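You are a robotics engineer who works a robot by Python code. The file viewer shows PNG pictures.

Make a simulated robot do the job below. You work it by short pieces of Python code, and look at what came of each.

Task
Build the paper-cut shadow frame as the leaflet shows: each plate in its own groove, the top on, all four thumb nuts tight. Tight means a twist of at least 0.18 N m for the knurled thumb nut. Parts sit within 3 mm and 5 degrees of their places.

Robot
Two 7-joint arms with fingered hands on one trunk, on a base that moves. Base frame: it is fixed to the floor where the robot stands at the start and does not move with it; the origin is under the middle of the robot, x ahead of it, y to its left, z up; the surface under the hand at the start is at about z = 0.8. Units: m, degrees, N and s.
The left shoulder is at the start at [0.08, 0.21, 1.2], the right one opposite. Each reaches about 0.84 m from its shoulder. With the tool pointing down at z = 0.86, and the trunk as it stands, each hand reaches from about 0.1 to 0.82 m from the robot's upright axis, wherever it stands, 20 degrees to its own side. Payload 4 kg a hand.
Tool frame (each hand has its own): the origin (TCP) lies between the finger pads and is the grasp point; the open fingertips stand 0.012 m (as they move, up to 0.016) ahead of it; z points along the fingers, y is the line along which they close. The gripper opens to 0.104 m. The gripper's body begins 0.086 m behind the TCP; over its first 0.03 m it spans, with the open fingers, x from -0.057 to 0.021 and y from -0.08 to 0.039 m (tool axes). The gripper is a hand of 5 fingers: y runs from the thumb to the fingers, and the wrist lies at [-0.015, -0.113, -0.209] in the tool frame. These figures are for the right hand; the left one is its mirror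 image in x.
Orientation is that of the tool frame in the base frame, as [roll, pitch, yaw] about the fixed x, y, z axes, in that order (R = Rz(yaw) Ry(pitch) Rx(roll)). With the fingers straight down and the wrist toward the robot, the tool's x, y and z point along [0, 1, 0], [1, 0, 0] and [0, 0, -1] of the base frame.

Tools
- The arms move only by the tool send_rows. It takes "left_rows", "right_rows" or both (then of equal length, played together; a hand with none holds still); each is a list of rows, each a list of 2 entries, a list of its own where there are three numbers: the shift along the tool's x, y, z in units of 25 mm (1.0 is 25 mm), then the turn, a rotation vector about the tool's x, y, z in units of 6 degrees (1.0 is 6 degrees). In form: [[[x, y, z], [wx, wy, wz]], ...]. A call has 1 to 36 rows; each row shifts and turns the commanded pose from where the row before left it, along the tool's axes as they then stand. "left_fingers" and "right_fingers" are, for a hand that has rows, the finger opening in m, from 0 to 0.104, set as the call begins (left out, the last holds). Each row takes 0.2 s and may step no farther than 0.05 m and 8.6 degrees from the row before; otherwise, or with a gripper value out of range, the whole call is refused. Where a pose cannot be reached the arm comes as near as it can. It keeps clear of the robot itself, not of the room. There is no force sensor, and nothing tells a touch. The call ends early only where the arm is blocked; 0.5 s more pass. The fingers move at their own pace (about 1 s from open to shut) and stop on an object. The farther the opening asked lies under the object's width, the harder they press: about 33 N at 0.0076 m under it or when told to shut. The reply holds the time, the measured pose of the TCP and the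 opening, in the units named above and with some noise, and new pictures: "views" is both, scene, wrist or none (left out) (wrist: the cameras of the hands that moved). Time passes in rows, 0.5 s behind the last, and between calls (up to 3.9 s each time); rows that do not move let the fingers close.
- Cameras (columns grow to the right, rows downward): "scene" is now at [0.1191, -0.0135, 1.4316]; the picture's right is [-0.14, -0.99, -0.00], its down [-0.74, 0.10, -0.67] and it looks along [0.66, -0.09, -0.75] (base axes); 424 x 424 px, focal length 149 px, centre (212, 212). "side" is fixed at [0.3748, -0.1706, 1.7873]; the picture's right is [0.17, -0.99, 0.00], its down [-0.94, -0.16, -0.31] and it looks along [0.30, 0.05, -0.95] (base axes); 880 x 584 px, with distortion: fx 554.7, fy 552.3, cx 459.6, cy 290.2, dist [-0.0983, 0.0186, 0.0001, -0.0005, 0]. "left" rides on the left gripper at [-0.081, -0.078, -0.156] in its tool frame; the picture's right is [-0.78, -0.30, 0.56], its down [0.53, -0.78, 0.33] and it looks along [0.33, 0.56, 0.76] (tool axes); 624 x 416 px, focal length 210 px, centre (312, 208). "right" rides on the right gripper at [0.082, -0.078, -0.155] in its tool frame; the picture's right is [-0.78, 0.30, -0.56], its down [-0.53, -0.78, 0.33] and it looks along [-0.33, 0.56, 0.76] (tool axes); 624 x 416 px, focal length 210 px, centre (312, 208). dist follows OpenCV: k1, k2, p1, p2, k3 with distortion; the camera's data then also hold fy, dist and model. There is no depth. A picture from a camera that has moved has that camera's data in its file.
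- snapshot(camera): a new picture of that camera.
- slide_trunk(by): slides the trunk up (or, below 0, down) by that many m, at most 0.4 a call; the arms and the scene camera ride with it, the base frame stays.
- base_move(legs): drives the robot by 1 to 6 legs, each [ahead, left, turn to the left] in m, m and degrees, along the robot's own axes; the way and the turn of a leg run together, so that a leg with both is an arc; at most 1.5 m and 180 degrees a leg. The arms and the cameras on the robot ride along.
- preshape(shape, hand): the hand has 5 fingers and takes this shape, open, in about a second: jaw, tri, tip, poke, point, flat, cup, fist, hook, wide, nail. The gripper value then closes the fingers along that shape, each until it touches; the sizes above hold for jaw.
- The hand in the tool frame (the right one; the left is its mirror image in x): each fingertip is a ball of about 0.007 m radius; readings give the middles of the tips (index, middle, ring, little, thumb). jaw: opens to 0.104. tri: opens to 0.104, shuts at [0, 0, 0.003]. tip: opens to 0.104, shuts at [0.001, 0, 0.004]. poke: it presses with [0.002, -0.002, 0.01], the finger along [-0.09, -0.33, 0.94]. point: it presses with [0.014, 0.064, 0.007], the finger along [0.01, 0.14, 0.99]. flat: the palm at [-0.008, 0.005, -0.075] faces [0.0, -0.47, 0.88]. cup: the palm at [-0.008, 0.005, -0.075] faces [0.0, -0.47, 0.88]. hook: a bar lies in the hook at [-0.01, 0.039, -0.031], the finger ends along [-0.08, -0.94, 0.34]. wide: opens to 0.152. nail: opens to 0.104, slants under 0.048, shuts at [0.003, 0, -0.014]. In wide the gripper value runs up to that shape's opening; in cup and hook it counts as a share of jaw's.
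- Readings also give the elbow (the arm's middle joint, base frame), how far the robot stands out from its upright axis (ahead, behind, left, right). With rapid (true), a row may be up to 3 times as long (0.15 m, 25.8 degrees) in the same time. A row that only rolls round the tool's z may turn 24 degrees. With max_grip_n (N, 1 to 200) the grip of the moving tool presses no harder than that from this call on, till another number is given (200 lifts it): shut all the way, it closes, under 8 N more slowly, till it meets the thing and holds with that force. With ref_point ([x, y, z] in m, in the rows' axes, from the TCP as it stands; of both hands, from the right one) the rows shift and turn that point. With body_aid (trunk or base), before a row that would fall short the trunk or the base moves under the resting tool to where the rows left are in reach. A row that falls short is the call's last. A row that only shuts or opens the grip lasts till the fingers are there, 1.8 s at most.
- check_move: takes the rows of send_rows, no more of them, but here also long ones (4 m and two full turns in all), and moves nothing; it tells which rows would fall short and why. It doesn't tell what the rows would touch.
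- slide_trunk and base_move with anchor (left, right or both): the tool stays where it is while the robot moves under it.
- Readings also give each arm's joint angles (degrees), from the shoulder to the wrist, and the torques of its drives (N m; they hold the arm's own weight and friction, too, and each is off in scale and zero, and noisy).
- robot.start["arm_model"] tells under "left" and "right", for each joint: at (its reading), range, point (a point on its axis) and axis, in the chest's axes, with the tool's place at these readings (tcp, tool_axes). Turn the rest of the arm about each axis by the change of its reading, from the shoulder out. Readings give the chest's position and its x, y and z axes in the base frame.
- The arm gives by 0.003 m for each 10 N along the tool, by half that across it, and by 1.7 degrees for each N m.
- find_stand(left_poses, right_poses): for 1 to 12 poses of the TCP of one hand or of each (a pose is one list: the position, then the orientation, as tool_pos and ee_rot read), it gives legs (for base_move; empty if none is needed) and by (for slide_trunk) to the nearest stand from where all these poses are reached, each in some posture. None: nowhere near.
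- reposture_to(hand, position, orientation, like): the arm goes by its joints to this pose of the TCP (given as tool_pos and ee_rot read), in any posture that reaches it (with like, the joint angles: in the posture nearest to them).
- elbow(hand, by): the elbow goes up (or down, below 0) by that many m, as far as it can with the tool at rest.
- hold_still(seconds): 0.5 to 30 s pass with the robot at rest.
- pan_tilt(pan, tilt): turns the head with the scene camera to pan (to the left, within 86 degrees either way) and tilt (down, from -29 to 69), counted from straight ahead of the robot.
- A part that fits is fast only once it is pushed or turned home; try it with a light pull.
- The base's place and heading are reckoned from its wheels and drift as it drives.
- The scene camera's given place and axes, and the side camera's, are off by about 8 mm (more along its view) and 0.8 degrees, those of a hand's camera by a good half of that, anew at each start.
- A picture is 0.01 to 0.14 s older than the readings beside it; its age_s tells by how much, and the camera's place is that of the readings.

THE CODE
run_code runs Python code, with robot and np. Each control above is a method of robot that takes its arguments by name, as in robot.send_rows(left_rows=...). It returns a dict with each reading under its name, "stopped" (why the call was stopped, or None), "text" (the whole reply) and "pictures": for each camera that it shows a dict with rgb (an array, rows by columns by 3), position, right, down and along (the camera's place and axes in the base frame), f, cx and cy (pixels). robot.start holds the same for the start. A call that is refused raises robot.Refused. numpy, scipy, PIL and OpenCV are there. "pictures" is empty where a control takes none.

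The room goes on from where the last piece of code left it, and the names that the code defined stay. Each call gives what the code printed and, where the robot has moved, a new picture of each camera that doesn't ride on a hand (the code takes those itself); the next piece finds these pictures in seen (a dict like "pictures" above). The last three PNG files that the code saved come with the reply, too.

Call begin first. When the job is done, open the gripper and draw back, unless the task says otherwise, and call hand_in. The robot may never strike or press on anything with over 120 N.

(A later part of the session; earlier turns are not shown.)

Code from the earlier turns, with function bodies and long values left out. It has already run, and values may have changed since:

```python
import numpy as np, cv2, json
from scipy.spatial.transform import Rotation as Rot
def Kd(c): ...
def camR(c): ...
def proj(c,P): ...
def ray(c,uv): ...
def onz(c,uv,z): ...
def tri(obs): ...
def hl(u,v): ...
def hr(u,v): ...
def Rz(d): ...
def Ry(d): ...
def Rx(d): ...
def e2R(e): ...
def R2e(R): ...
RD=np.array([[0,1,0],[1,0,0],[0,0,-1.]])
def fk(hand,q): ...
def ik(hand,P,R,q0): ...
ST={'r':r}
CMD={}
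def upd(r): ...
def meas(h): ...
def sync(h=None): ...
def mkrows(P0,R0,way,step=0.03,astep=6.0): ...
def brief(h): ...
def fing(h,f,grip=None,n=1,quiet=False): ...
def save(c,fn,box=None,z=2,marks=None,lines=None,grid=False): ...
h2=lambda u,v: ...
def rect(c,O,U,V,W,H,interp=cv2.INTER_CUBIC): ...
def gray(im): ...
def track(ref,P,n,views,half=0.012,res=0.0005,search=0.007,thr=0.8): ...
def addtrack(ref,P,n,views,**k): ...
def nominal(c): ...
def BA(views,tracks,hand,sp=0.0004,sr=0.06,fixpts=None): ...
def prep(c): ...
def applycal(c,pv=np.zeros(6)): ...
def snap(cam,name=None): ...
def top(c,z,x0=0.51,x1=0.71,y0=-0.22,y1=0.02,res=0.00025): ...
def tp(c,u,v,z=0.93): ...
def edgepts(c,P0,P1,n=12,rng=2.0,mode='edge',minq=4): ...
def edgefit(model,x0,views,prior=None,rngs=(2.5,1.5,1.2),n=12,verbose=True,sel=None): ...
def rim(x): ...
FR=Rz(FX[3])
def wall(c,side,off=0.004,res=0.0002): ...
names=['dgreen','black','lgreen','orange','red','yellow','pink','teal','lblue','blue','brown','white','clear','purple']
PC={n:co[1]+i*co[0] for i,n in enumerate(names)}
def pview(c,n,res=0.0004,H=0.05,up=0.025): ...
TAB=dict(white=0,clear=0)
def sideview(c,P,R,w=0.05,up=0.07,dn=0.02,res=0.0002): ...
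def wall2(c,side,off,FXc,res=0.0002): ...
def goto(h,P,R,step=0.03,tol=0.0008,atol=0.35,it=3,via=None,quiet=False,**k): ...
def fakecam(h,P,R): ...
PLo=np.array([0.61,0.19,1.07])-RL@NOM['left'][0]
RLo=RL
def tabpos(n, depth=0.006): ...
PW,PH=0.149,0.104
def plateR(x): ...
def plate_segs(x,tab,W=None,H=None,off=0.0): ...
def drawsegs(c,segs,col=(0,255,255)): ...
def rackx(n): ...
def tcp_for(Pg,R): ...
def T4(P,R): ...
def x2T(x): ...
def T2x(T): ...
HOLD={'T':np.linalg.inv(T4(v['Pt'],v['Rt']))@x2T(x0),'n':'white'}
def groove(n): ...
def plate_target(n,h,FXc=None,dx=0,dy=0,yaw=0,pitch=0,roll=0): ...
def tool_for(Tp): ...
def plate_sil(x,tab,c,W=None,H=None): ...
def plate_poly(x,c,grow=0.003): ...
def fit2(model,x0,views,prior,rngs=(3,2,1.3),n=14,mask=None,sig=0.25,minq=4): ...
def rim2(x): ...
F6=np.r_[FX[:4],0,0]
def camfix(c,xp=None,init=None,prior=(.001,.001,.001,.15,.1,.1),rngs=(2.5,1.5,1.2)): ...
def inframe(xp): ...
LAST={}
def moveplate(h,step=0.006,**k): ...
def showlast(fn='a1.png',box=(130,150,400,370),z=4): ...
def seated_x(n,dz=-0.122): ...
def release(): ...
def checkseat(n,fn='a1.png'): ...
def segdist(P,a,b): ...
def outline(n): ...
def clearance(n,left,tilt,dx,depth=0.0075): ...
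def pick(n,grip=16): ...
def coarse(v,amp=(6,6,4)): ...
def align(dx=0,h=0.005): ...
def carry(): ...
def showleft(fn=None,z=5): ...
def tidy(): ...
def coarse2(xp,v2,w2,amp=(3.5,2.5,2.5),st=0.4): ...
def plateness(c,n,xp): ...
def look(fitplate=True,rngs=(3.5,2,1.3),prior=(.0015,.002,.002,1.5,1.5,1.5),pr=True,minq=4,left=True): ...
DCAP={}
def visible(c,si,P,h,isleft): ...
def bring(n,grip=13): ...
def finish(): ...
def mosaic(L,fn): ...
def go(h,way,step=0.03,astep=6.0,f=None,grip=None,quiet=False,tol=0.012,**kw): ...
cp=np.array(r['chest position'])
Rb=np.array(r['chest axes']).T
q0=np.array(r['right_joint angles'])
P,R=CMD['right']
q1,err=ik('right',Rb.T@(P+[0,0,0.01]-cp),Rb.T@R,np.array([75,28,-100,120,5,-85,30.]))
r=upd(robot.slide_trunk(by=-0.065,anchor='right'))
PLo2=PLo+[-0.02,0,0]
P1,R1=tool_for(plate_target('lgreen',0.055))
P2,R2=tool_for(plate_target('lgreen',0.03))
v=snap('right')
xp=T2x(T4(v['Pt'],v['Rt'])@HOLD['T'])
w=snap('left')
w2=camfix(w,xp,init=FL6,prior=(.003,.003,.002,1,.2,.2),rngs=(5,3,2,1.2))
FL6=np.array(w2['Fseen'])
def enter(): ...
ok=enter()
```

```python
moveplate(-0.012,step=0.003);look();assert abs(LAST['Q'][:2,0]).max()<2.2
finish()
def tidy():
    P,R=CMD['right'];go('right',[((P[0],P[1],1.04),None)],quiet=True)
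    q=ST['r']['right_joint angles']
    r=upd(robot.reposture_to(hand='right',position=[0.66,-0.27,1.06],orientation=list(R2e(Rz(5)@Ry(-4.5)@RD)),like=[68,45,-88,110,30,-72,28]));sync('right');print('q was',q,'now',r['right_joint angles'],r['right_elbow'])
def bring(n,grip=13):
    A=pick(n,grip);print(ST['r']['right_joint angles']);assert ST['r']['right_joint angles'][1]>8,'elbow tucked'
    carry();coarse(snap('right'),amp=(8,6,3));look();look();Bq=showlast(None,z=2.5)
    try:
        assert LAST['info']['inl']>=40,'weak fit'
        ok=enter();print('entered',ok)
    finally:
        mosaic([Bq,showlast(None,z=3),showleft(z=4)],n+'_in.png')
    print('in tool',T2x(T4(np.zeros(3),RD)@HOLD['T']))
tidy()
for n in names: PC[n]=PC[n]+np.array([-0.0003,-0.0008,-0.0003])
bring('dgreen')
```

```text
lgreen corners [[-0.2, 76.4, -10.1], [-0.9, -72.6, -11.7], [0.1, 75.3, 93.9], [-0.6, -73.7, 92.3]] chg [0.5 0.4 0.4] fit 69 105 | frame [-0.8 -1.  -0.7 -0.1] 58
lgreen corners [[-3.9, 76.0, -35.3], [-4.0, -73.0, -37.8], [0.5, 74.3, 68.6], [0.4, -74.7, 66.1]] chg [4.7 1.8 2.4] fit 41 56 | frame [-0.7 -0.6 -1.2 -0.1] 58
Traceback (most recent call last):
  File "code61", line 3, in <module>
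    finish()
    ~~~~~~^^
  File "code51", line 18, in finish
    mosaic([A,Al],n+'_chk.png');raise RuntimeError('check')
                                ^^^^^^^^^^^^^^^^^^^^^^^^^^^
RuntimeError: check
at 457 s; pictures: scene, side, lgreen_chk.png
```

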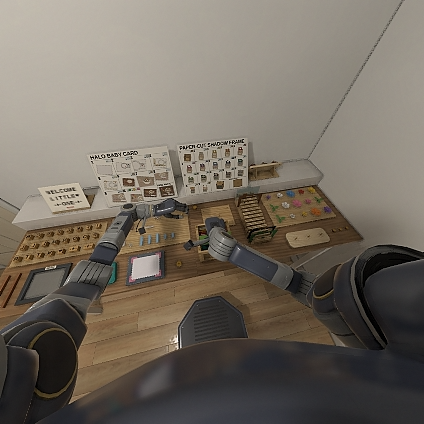

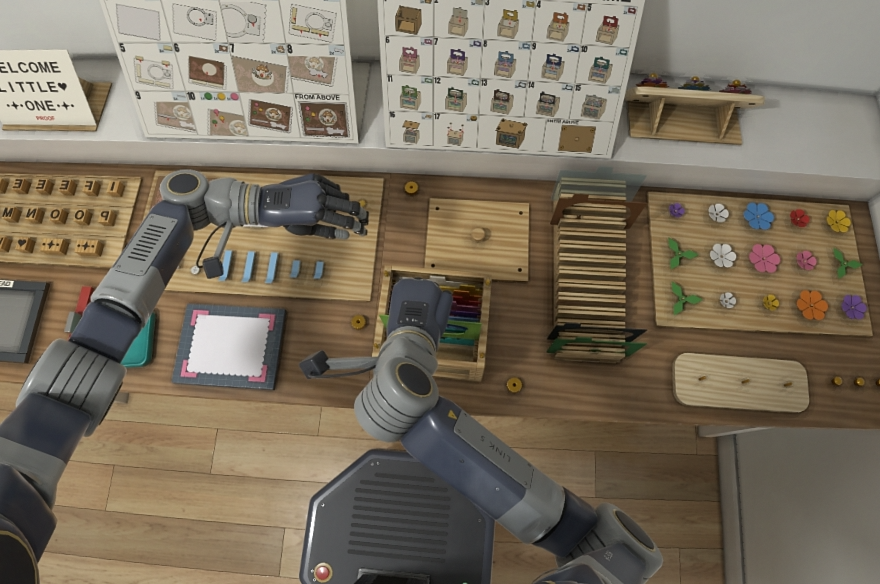

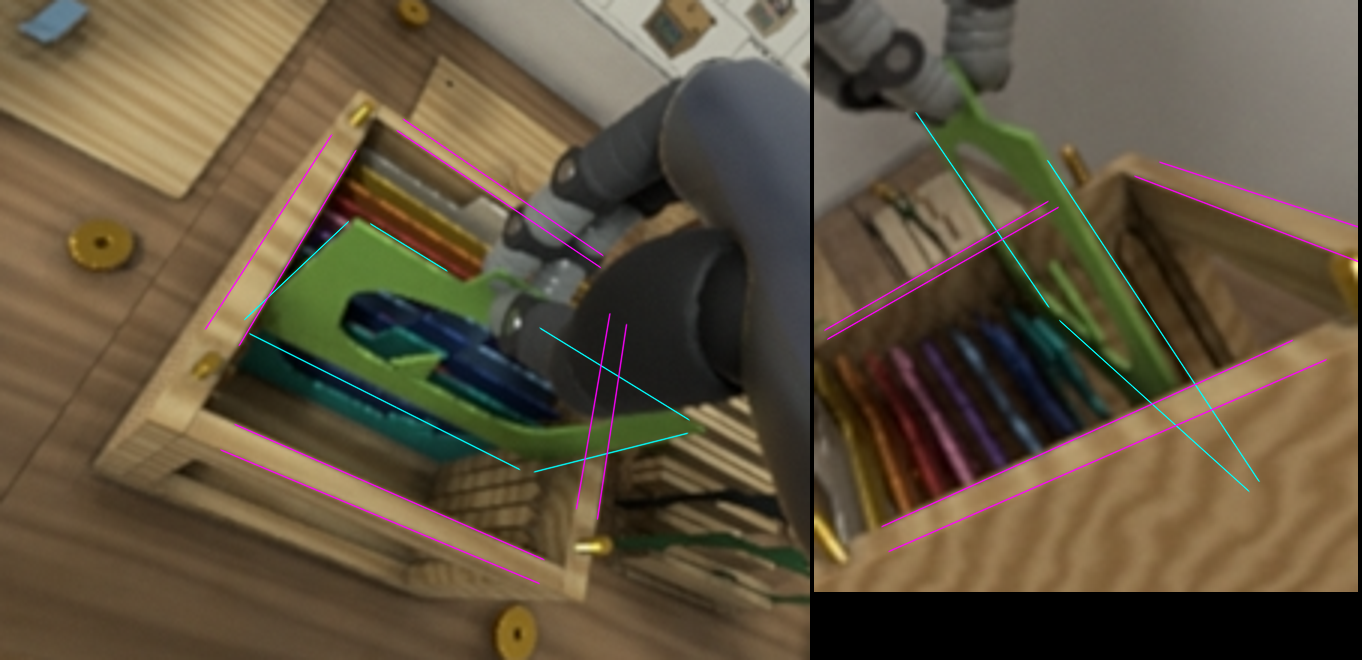

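```python
def visible(c,si,P,h,isleft):
    if isleft and si<2: return si==0 and h>-0.085
    if h>-0.016 and not isleft: return True
    if si>3:
        if isleft: return h>0.003
        Pf=FR.T@(P-F6[:3]);Cf=FR.T@(c['position']-F6[:3]);s=(0-Pf[2])/(Cf[2]-Pf[2]);X=Pf+(Cf-Pf)*s   # where the ray passes the rim's level
        return h>-0.05 and abs(Pf[1])<0.062 and X[0]>-0.067 and abs(X[1])<0.072
    if si<2: return True
    return P[2]>F6[2]+(0.012 if isleft else 0.004)
look(fitplate=False);print(LAST['Qpred'].tolist());mosaic([showlast(None,z=3.5),showleft(z=5)],'lg2.png')
```

```text
lgreen corners [[1.2, 75.4, -35.6], [0.3, -73.6, -37.5], [0.6, 74.1, 68.4], [-0.2, -74.9, 66.5]] chg [0.9 1.2 2. ] fit 60 74 | frame [-0.7 -0.7 -1.2 -0.1] 57
[[0.3, 74.2, -35.4], [0.7, -74.8, -35.5], [0.0, 74.2, 68.6], [0.5, -74.8, 68.5]]
at 457 s; pictures: lg2.png
```

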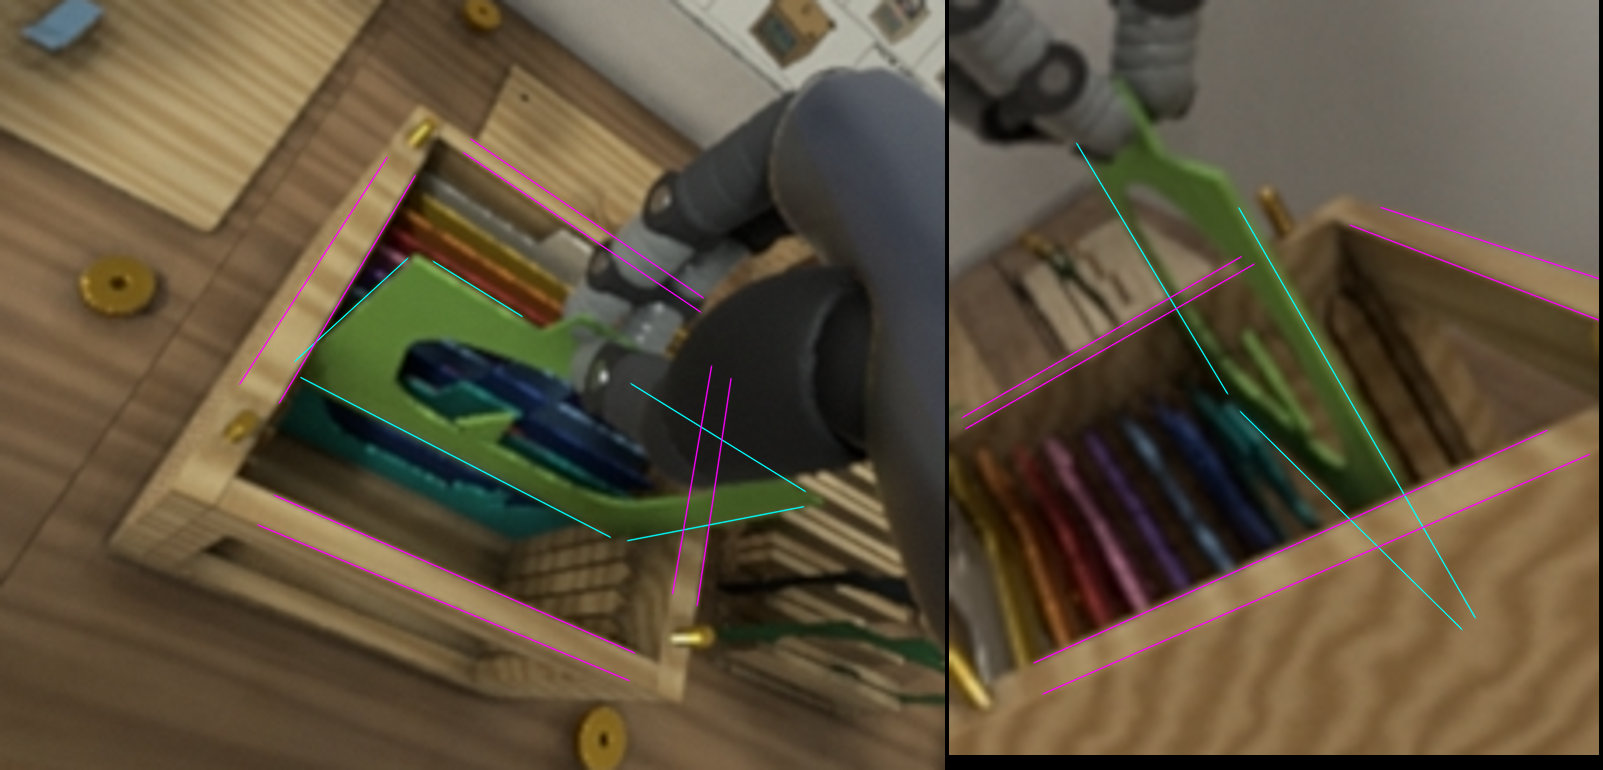

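```python
finish()
def tidy():
    P,R=CMD['right'];go('right',[((P[0],P[1],1.04),None)],quiet=True)
    q=ST['r']['right_joint angles']
    r=upd(robot.reposture_to(hand='right',position=[0.66,-0.27,1.06],orientation=list(R2e(Rz(5)@Ry(-4.5)@RD)),like=[68,45,-88,110,30,-72,28]));sync('right');print('q was',q,'now',r['right_joint angles'],r['right_elbow'])
def bring(n,grip=13):
    A=pick(n,grip);print(ST['r']['right_joint angles']);assert ST['r']['right_joint angles'][1]>8,'elbow tucked'
    carry();coarse(snap('right'),amp=(8,6,3));look();look();Bq=showlast(None,z=2.5)
    try:
        assert LAST['info']['inl']>=40,'weak fit'
        ok=enter();print('entered',ok)
    finally:
        mosaic([Bq,showlast(None,z=3),showleft(z=4)],n+'_in.png')
    print('in tool',T2x(T4(np.zeros(3),RD)@HOLD['T']))
tidy()
for n in names: PC[n]=PC[n]+np.array([-0.0003,-0.0008,-0.0003])
bring('dgreen')
```

```text
lgreen corners [[0.4, 75.3, -33.3], [0.1, -73.7, -33.5], [0.5, 75.1, 70.7], [0.1, -73.9, 70.5]] chg [0.7 0.4 0.5] fit 62 81 | frame [-0.1 -1.8 -0.3 -0.1] 56
lgreen corners [[-2.5, 77.2, -74.6], [-2.4, -71.8, -76.8], [-2.6, 75.6, 29.4], [-2.5, -73.4, 27.2]] chg [2.4 3.4 1.3] fit 32 32 | frame [ 0.1 -1.2 -0.9 -0.1] 56
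lgreen corners [[0.1, 74.1, -102.2], [-1.3, -74.9, -102.0], [0.1, 74.2, 1.8], [-1.2, -74.8, 2.0]] chg [0.5 0.4 0.4] fit 14 14 | frame [-0.4 -1.1 -1.  -0. ] 53
 tips over rim [13.6 14.1 13.7] hend -0.1044
frame [-0.5 -1.6 -1.4 -0. ] 62 64
q was [56.0, 20.4, -107.4, 115.8, -18.3, -83.8, 54.9] now [77.6, 40.5, -89.0, 109.5, 25.1, -67.6, 25.5] [0.29, -0.4492, 1.1672]
dgreen seen off by [ 0.8 -1.3  0.3] 14 16 w 0.0078
 at tab, off [-1.5 -2.3  0.2]
 at tab, off [ 0.6  0.8 -0.8]
 tips [[7.6, 6.2, 4.1], [-8.4, 6.1, 3.7], [0.9, -6.2, 2.9]]
[91.9, 76.8, -110.6, 117.2, 41.4, -43.5, 42.1]
right t=480.8 P=[ 0.5647 -0.0616  1.0894] e=[175.3, 0.0, 94.2] err(mm)=[-1.7  2.3  2.5] [ 0.  -0.2 -0.2] w=0.0 q=[29.1, 59.6, -100.3, 118.9, 16.4, -95.5, 86.7] chest z=1.3951
 coarse [-2.5  1.   0.5] 6.21 4.02
dgreen corners [[0.1, 79.4, 35.5], [-6.5, -69.4, 38.7], [1.6, 81.5, 139.5], [-5.0, -67.3, 142.7]] chg [0.6 3.6 3.8] fit 61 113 | frame [-1.  -0.8 -1.2 -0.1] 62
dgreen corners [[0.3, 79.6, 36.0], [-6.4, -69.3, 39.0], [1.5, 81.6, 140.0], [-5.2, -67.2, 143.0]] chg [0.2 0.2 0.6] fit 64 114 | frame [-1.1 -0.8 -1.1 -0.1] 60
dgreen corners [[-0.1, 76.0, 19.7], [-0.0, -73.0, 19.5], [-0.4, 75.9, 123.7], [-0.3, -73.1, 123.5]] chg [1.  1.1 1.8] fit 70 106 | frame [-0.2 -0.6 -0.8 -0.1] 56
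dgreen corners [[-0.0, 73.4, 4.7], [0.3, -75.6, 4.9], [-0.9, 73.6, 108.7], [-0.6, -75.4, 108.9]] chg [0.8 1.8 0.6] fit 61 106 | frame [-0.3 -1.2 -1.3 -0.1] 52
dgreen corners [[1.8, 73.1, 3.8], [0.4, -75.9, 5.9], [1.3, 74.6, 107.8], [-0.1, -74.4, 109.9]] chg [0.6 1.9 2.7] fit 62 108 | frame [-1.1 -0.3 -1.1 -0.1] 54
dgreen corners [[0.5, 73.8, 3.4], [0.1, -75.1, 5.9], [0.1, 75.6, 107.4], [-0.3, -73.4, 109.9]] chg [0.7 1.2 1.2] fit 63 103 | frame [-0.7 -1.1 -0.9 -0.1] 48
dgreen corners [[0.6, 71.5, 0.5], [-0.3, -77.4, 5.4], [0.9, 74.9, 104.4], [-0.0, -74.0, 109.4]] chg [1.6 2.  3.2] fit 67 109 | frame [-0.6 -0.2 -0.3 -0.1] 43
dgreen corners [[0.4, 71.5, 2.7], [-0.3, -77.5, 5.6], [1.2, 73.4, 106.7], [0.5, -75.5, 109.5]] chg [1.8 2.9 1.6] fit 66 112 | frame [-0.5 -1.  -0.7 -0. ] 52
dgreen corners [[0.1, 71.1, 2.7], [-0.5, -77.9, 5.4], [-0.0, 73.0, 106.6], [-0.6, -76.0, 109.4]] chg [0.5 3.1 2.3] fit 72 115 | frame [-0.6 -0.3 -1.2 -0.1] 48
Traceback (most recent call last):
  File "code63", line 18, in <module>
    bring('dgreen')
    ~~~~~^^^^^^^^^^
  File "code63", line 12, in bring
    ok=enter();print('entered',ok)
  File "code60", line 4, in enter
    ok=align(h=0.004);assert ok,'not aligned'
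                             ^^
AssertionError: not aligned
at 486 s; pictures: scene, side, lgreen_seat.png, dgreen_in.png
```

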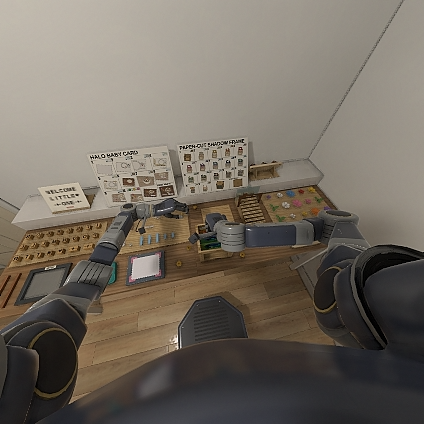

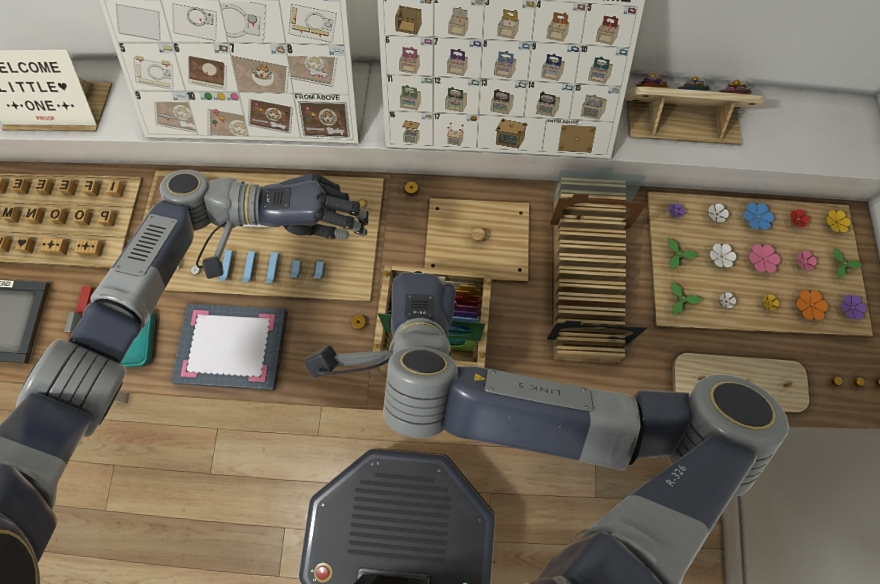

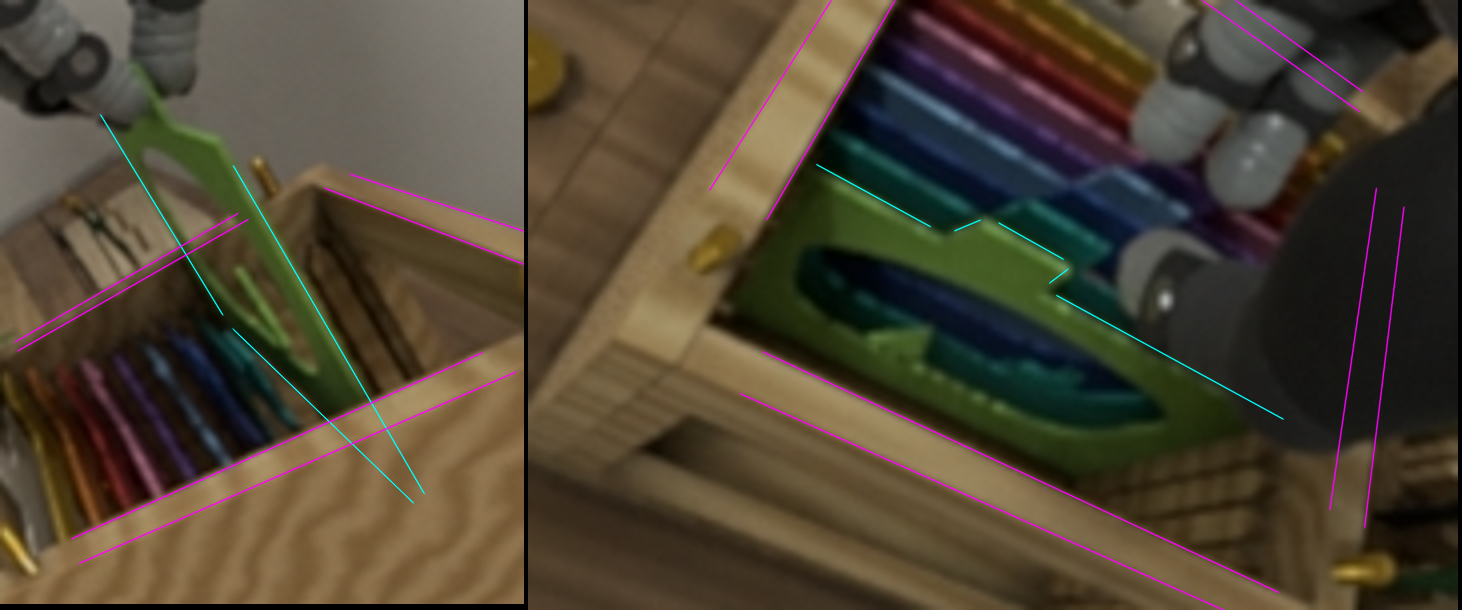

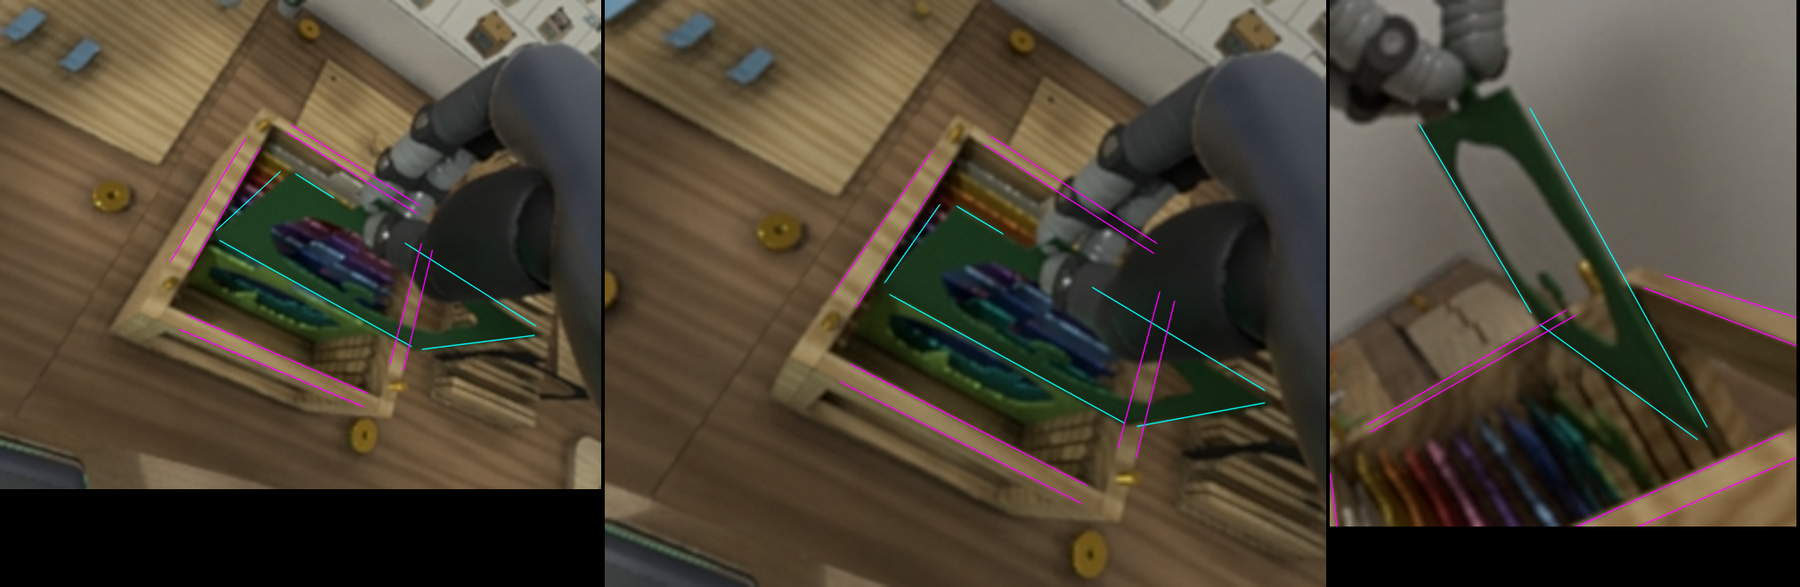

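```python
P,R=CMD['right'];go('right',[(P+[0,0,0.02],R,0.005)])
def look(fitplate=True,prior=(.0015,.002,.002,1.5,1.5,1.5),pr=True,minq=4,left=True,amp=(3.5,2.5,2.5)):
    v=snap('right');n=HOLD['n']
    xp=T2x(T4(v['Pt'],v['Rt'])@HOLD['T'])
    v2=camfix(v,xp,init=FR6);xp0=T2x(T4(v2['Pt'],v2['Rt'])@HOLD['T']);w2=None;LAST['colview']=v2
    if left: w2=camfix(snap('left'),xp,init=FL6,prior=(.001,.0007,.001,.1,.1,.1))
    def conv(c):
        if c is None: return None
        o=plateness(c,n,xp0)
        if o is None: return c
        D=np.minimum(o[0],DCAP.get(n,0.55))/DCAP.get(n,0.55);c=dict(c);c['f32']=np.repeat((D*60).astype(np.float32)[...,None],3,2);c['rgb']=c['f32'];return c
    vc,wc=conv(v2),conv(w2)
    h=inframe(xp0)[:2,2].mean()/1000
    xp1,gj=coarse2(xp0,vc,wc,amp=amp) if h>-0.05 else (xp0,0)
    def mask(c,si,uv):
        Ps=np.array(plate_sil(xp1,TAB[n],c)[si]);u=proj(c,Ps);s=(uv-u[0])@(u[1]-u[0])/((u[1]-u[0])@(u[1]-u[0]))
        return visible(c,si,Ps[0]+(Ps[1]-Ps[0])*s,h,c['cam']=='left')
    # rough fit on the colour map, with a free edge bias; then the plain edges
    xa,ia=fit2(lambda x,c:plate_sil(np.r_[x[:3]+plateR(x)[:,2]*x[6],x[3:6]],TAB[n],c,PW+2*x[6],PH+2*x[6]),np.r_[xp1,0],[c for c in(vc,wc) if c is not None],(*prior,0.0012),rngs=(3.5,2),mask=mask,minq=minq,sig=0.4)
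    bias=xa[6];xa=xa[:6]
    xa,ia=fit2(lambda x,c:plate_sil(x,TAB[n],c),xa,[c for c in(v2,w2) if c is not None],np.array(prior)*0.7,rngs=(1.6,1.2),mask=mask,minq=minq,sig=0.3)
    dch=inframe(xa)-inframe(xp0)
    if fitplate: HOLD['T']=np.linalg.inv(T4(v2['Pt'],v2['Rt']))@x2T(xa)
    LAST.update(v=v2,w=w2,vc=vc,wc=wc,xp=xa,info=ia,Q=inframe(xa),dch=dch,Qpred=inframe(xp0))
    if pr: print(n,'corners',inframe(xa).tolist(),'chg',np.abs(dch).max(0).round(1),'bias',round(bias*1000,1),'fit',ia['inl'],ia['n'],'| frame',np.round((v2['Fseen']-F6)[:4]*[1000,1000,1000,1],1),v2['info']['inl'])
    return v2
FR6=F6+[-0.0006,-0.0008,-0.0009,-0.08,0,0]
look(amp=(3.5,2.5,7));look();look();mosaic([showlast(None,z=3.5),showleft(z=5)],'dg2.png');print('in tool',T2x(T4(np.zeros(3),RD)@HOLD['T']))
```

```text
right t=487.4 P=[ 0.5665 -0.0723  1.0765] e=[175.0, -6.0, 98.0] err(mm)=[ 0.4 -2.1 -1.2] [ 0.1  0.3 -0.5] w=0.0 q=[41.5, 59.4, -107.4, 121.5, 14.2, -81.2, 85.0] chest z=1.3941
dgreen corners [[-0.2, 78.3, 27.1], [-1.3, -69.9, 11.8], [1.4, 67.6, 130.5], [0.4, -80.6, 115.2]] chg [ 1.3  9.5 13.7] bias -2.0 fit 98 121 | frame [-0.5 -0.9 -0.7 -0.1] 53
dgreen corners [[-0.2, 78.4, 27.1], [-1.3, -69.8, 11.8], [1.4, 67.7, 130.6], [0.4, -80.5, 115.3]] chg [0.  0.  0.1] bias -2.1 fit 97 119 | frame [-0.5 -1.  -0.7 -0.1] 55
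dgreen corners [[-0.2, 78.5, 27.3], [-1.3, -69.7, 11.7], [1.4, 67.6, 130.7], [0.3, -80.6, 115.1]] chg [0.1 0.1 0.2] bias -2.0 fit 98 125 | frame [-0.5 -1.  -0.7 -0.1] 53
in tool [-0.0022 -0.0321 -0.0126 -4.2273  5.4775 -0.3478]
at 487 s; pictures: scene, side, dg2.png
```

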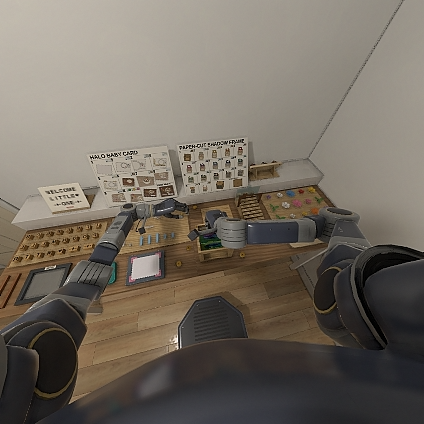

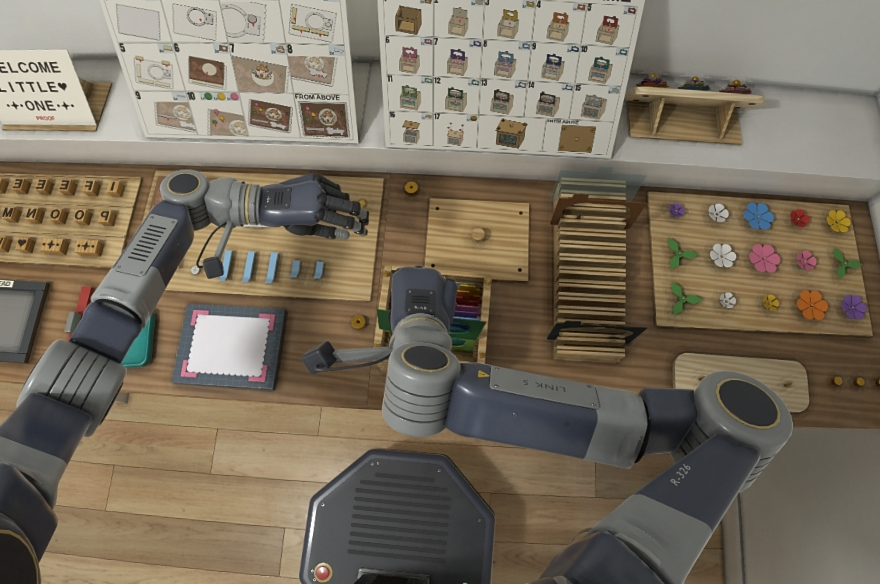

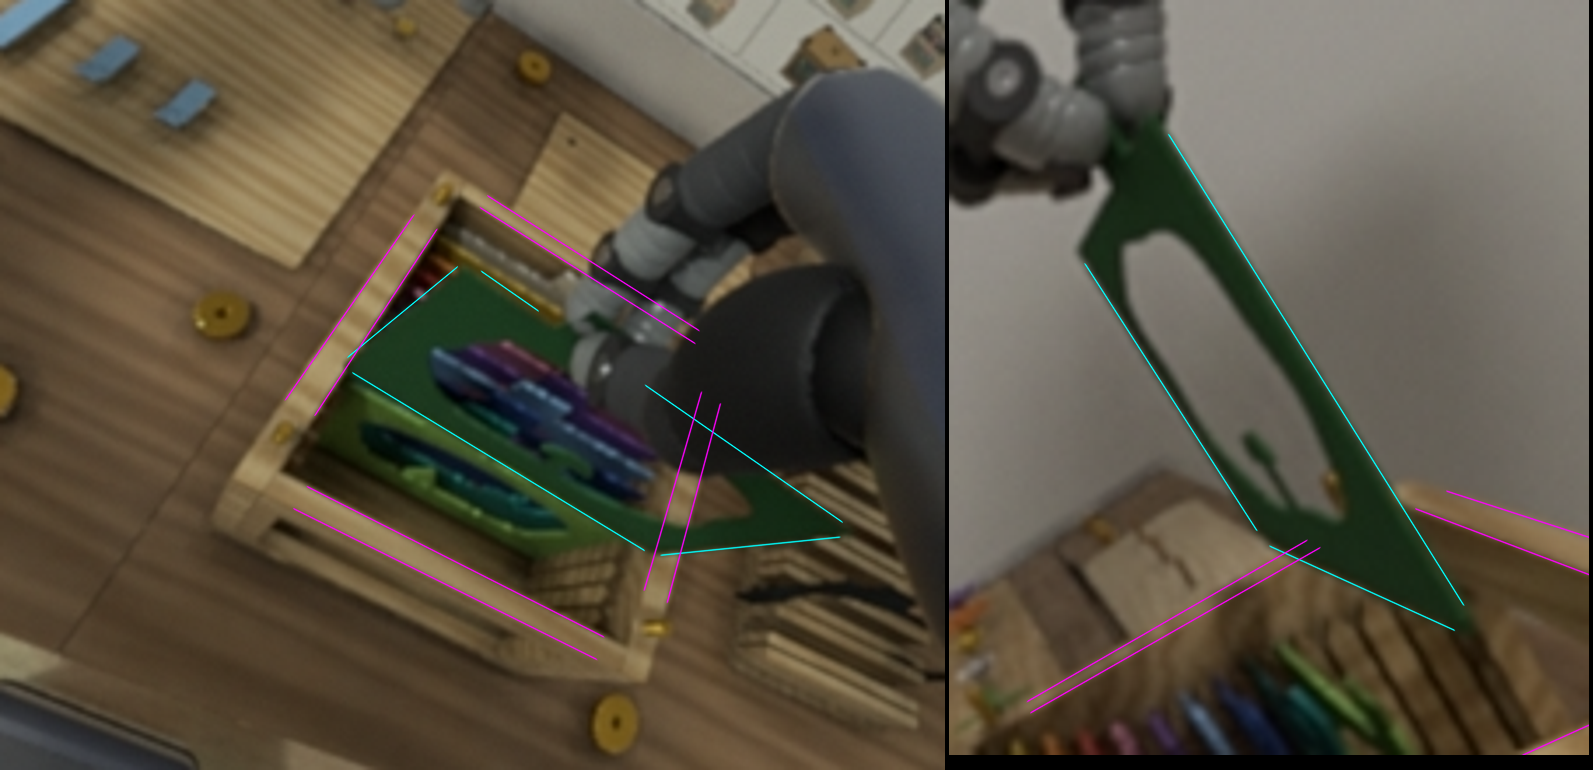

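```python
def align(dx=0,h=0.007):
    for i in range(5):
        moveplate(h,dx=dx);look()
        Q=LAST['Q']
        if abs(Q[:2,1].mean())<0.65 and abs(Q[:2,0]-dx*1000).max()<1.5 and abs(Q[0,2]-Q[1,2])<2.0: return True
    return False
def enter():
    moveplate(0.018);look()
    ok=align(h=0.007);assert ok,'not aligned'
    moveplate(-0.007,step=0.003);look()
    Q=LAST['Q'];return Q[:2,2].max()<-4.5 and abs(Q[0,2]-Q[1,2])<3.5
ok=enter();print(ok);mosaic([showlast(None,z=3.5),showleft(z=5)],'dg2.png');print(brief('right'))
```

```text
dgreen corners [[-0.2, 75.3, 16.7], [-0.1, -73.7, 16.3], [0.4, 75.0, 120.7], [0.5, -74.0, 120.3]] chg [0.6 0.6 2. ] bias -2.0 fit 105 134 | frame [-0.2 -1.6 -1.4 -0.2] 58
dgreen corners [[-0.2, 74.1, 6.4], [0.7, -74.9, 8.6], [-2.1, 75.6, 110.4], [-1.2, -73.4, 112.5]] chg [1.7 1.1 1.9] bias -2.3 fit 110 124 | frame [-0.  -1.4 -1.2 -0.2] 54
dgreen corners [[0.6, 73.9, 6.9], [-0.8, -75.1, 7.3], [1.4, 74.1, 110.9], [0.1, -74.9, 111.3]] chg [1.2 0.  0.4] bias -2.4 fit 104 127 | frame [ 0.  -1.6 -1.9 -0.2] 54
dgreen corners [[1.1, 74.9, -6.3], [1.1, -74.1, -8.5], [0.8, 73.3, 97.7], [0.8, -75.7, 95.5]] chg [0.2 0.8 1.6] bias -1.2 fit 80 100 | frame [-1.2 -1.4 -1.7 -0.2] 53
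True
right t=491.2 P=[ 0.5659 -0.0668  1.0478] e=[174.3, -0.8, 98.5] err(mm)=[ 0.7 -1.8 -0.4] [ 0.3 -0.1 -0.2] w=0.0 q=[35.8, 57.3, -110.7, 116.7, 9.2, -84.0, 86.7] chest z=1.3963
at 491 s; pictures: scene, side, dg2.png
```

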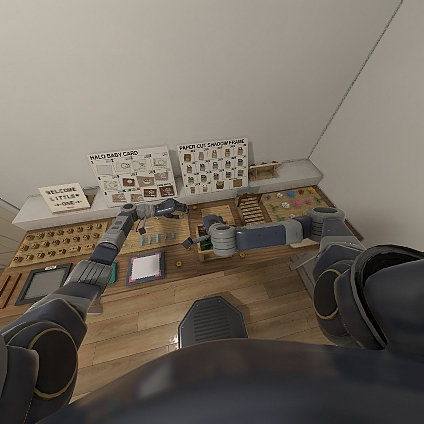

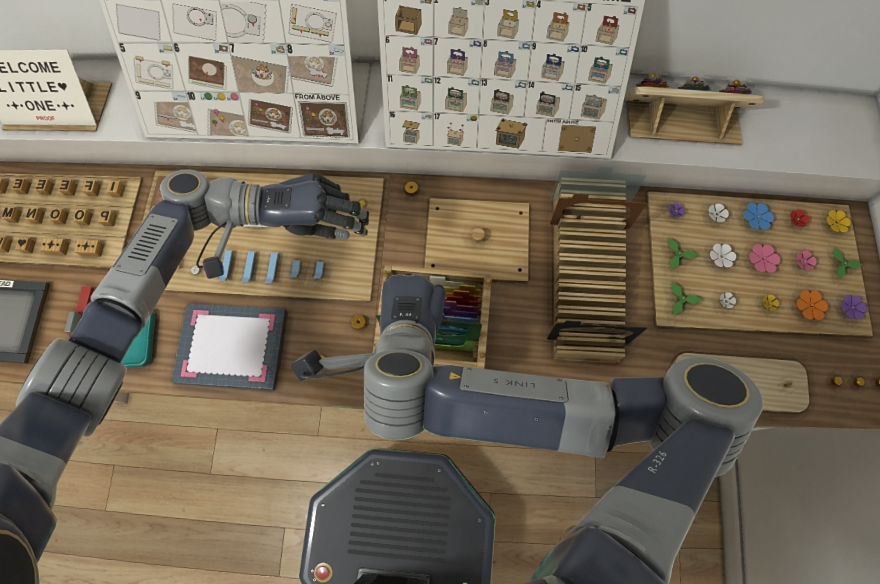

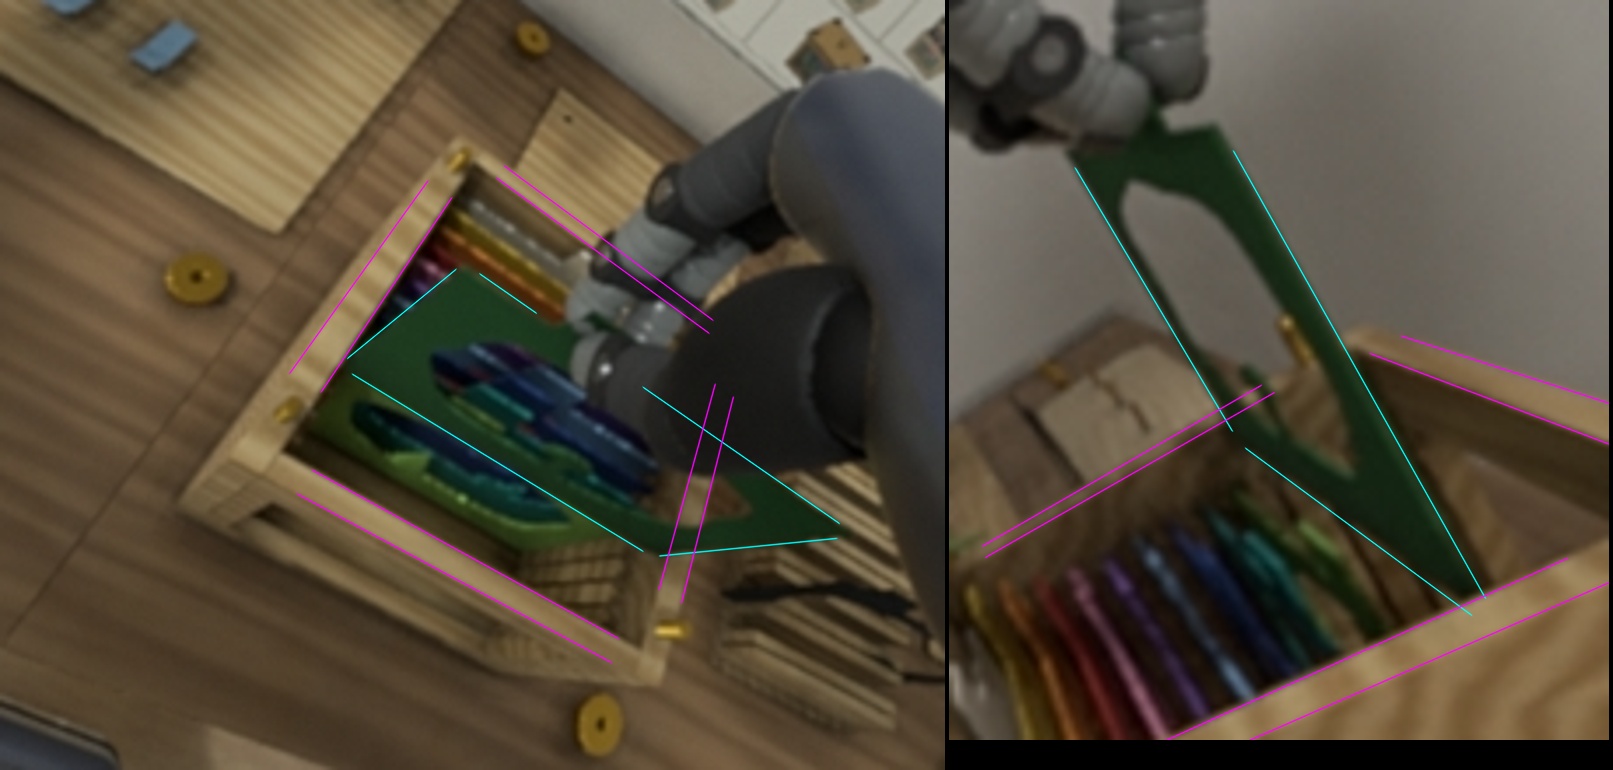

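```python
FR6=F6+[-0.0005,-0.0012,-0.0012,-0.12,0,0]
finish();tidy();bring('brown')
```

```text
dgreen corners [[-0.2, 74.7, -36.1], [0.1, -74.3, -34.0], [-2.1, 76.2, 67.9], [-1.8, -72.8, 70.0]] chg [1.6 0.6 1.5] bias -0.8 fit 69 83 | frame [-0.9 -0.8 -1.3 -0.2] 49
dgreen corners [[-1.0, 75.4, -75.1], [0.1, -73.6, -74.4], [-1.6, 75.9, 28.9], [-0.5, -73.1, 29.6]] chg [1.2 0.7 0.7] bias -0.5 fit 36 39 | frame [-0.5 -1.  -0.4 -0.1] 47
dgreen corners [[0.2, 75.4, -103.3], [-1.2, -73.6, -104.6], [0.4, 74.4, 0.7], [-1.0, -74.6, -0.6]] chg [1.  0.6 0.7] bias -0.1 fit 18 18 | frame [-0.9 -1.  -0.4 -0.1] 39
 tips over rim [11.3 10.9 11.3] hend -0.1037
frame [-0.2 -1.1 -0.9 -0.1] 55 64
q was [35.3, 56.3, -112.6, 116.9, 7.7, -85.2, 87.8] now [77.7, 41.1, -89.0, 109.5, 26.1, -67.3, 25.4] [0.2896, -0.4487, 1.1681]
brown seen off by [-2.1 -0.2 -0.2] 14 18 w 0.0082
 at tab, off [-0.1  0.5  1.9]
 at tab, off [ 0.4 -0.2 -1.1]
 tips [[8.8, 6.3, 2.4], [-9.5, 5.1, 4.1], [-0.4, -5.3, 2.8]]
[46.0, 64.4, -67.5, 69.5, 46.8, -59.6, 15.6]
right t=518.3 P=[ 0.5569 -0.0564  1.0865] e=[175.8, 0.4, 94.1] err(mm)=[ 1.   0.3 -0.2] [-0.4  0.3 -0.3] w=0.0001 q=[29.6, 42.3, -92.1, 118.8, 3.8, -100.0, 71.3] chest z=1.3954
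 coarse [-4.   1.5  0.5] 5.08 3.6
brown corners [[3.4, 76.2, 31.5], [-10.3, -72.1, 30.6], [6.3, 75.4, 135.4], [-7.5, -73.0, 134.5]] chg [2.6 1.1 2.3] bias -0.3 fit 94 137 | frame [-0.7 -1.8 -1.7 -0.2] 56
brown corners [[3.4, 76.3, 31.5], [-10.3, -72.1, 30.8], [6.3, 75.5, 135.5], [-7.5, -72.9, 134.8]] chg [0.1 0.2 0.3] bias -0.4 fit 95 139 | frame [-0.7 -1.8 -1.7 -0.2] 57
brown corners [[-2.9, 75.9, 19.4], [2.2, -73.0, 18.4], [-3.0, 75.2, 123.4], [2.0, -73.7, 122.4]] chg [3.5 0.6 0.6] bias -0.3 fit 94 137 | frame [ 0.3 -0.9 -1.7 -0.2] 52
brown corners [[-0.0, 74.5, 5.9], [0.7, -74.5, 4.1], [0.5, 73.3, 109.9], [1.2, -75.7, 108.1]] chg [0.8 0.9 1.9] bias 0.1 fit 103 133 | frame [-0.9 -1.2 -1.4 -0.1] 49
brown corners [[0.9, 75.2, -6.0], [0.1, -73.8, -6.3], [-0.1, 75.0, 98.0], [-0.9, -74.0, 97.7]] chg [0.6 0.4 0.6] bias -0.1 fit 82 101 | frame [-0.5 -1.8 -1.4 -0.1] 51
entered True
in tool [-0.0024 -0.0411 -0.0154 -3.2826  5.7075  1.386 ]
at 522 s; pictures: scene, side, dgreen_seat.png, brown_in.png
```

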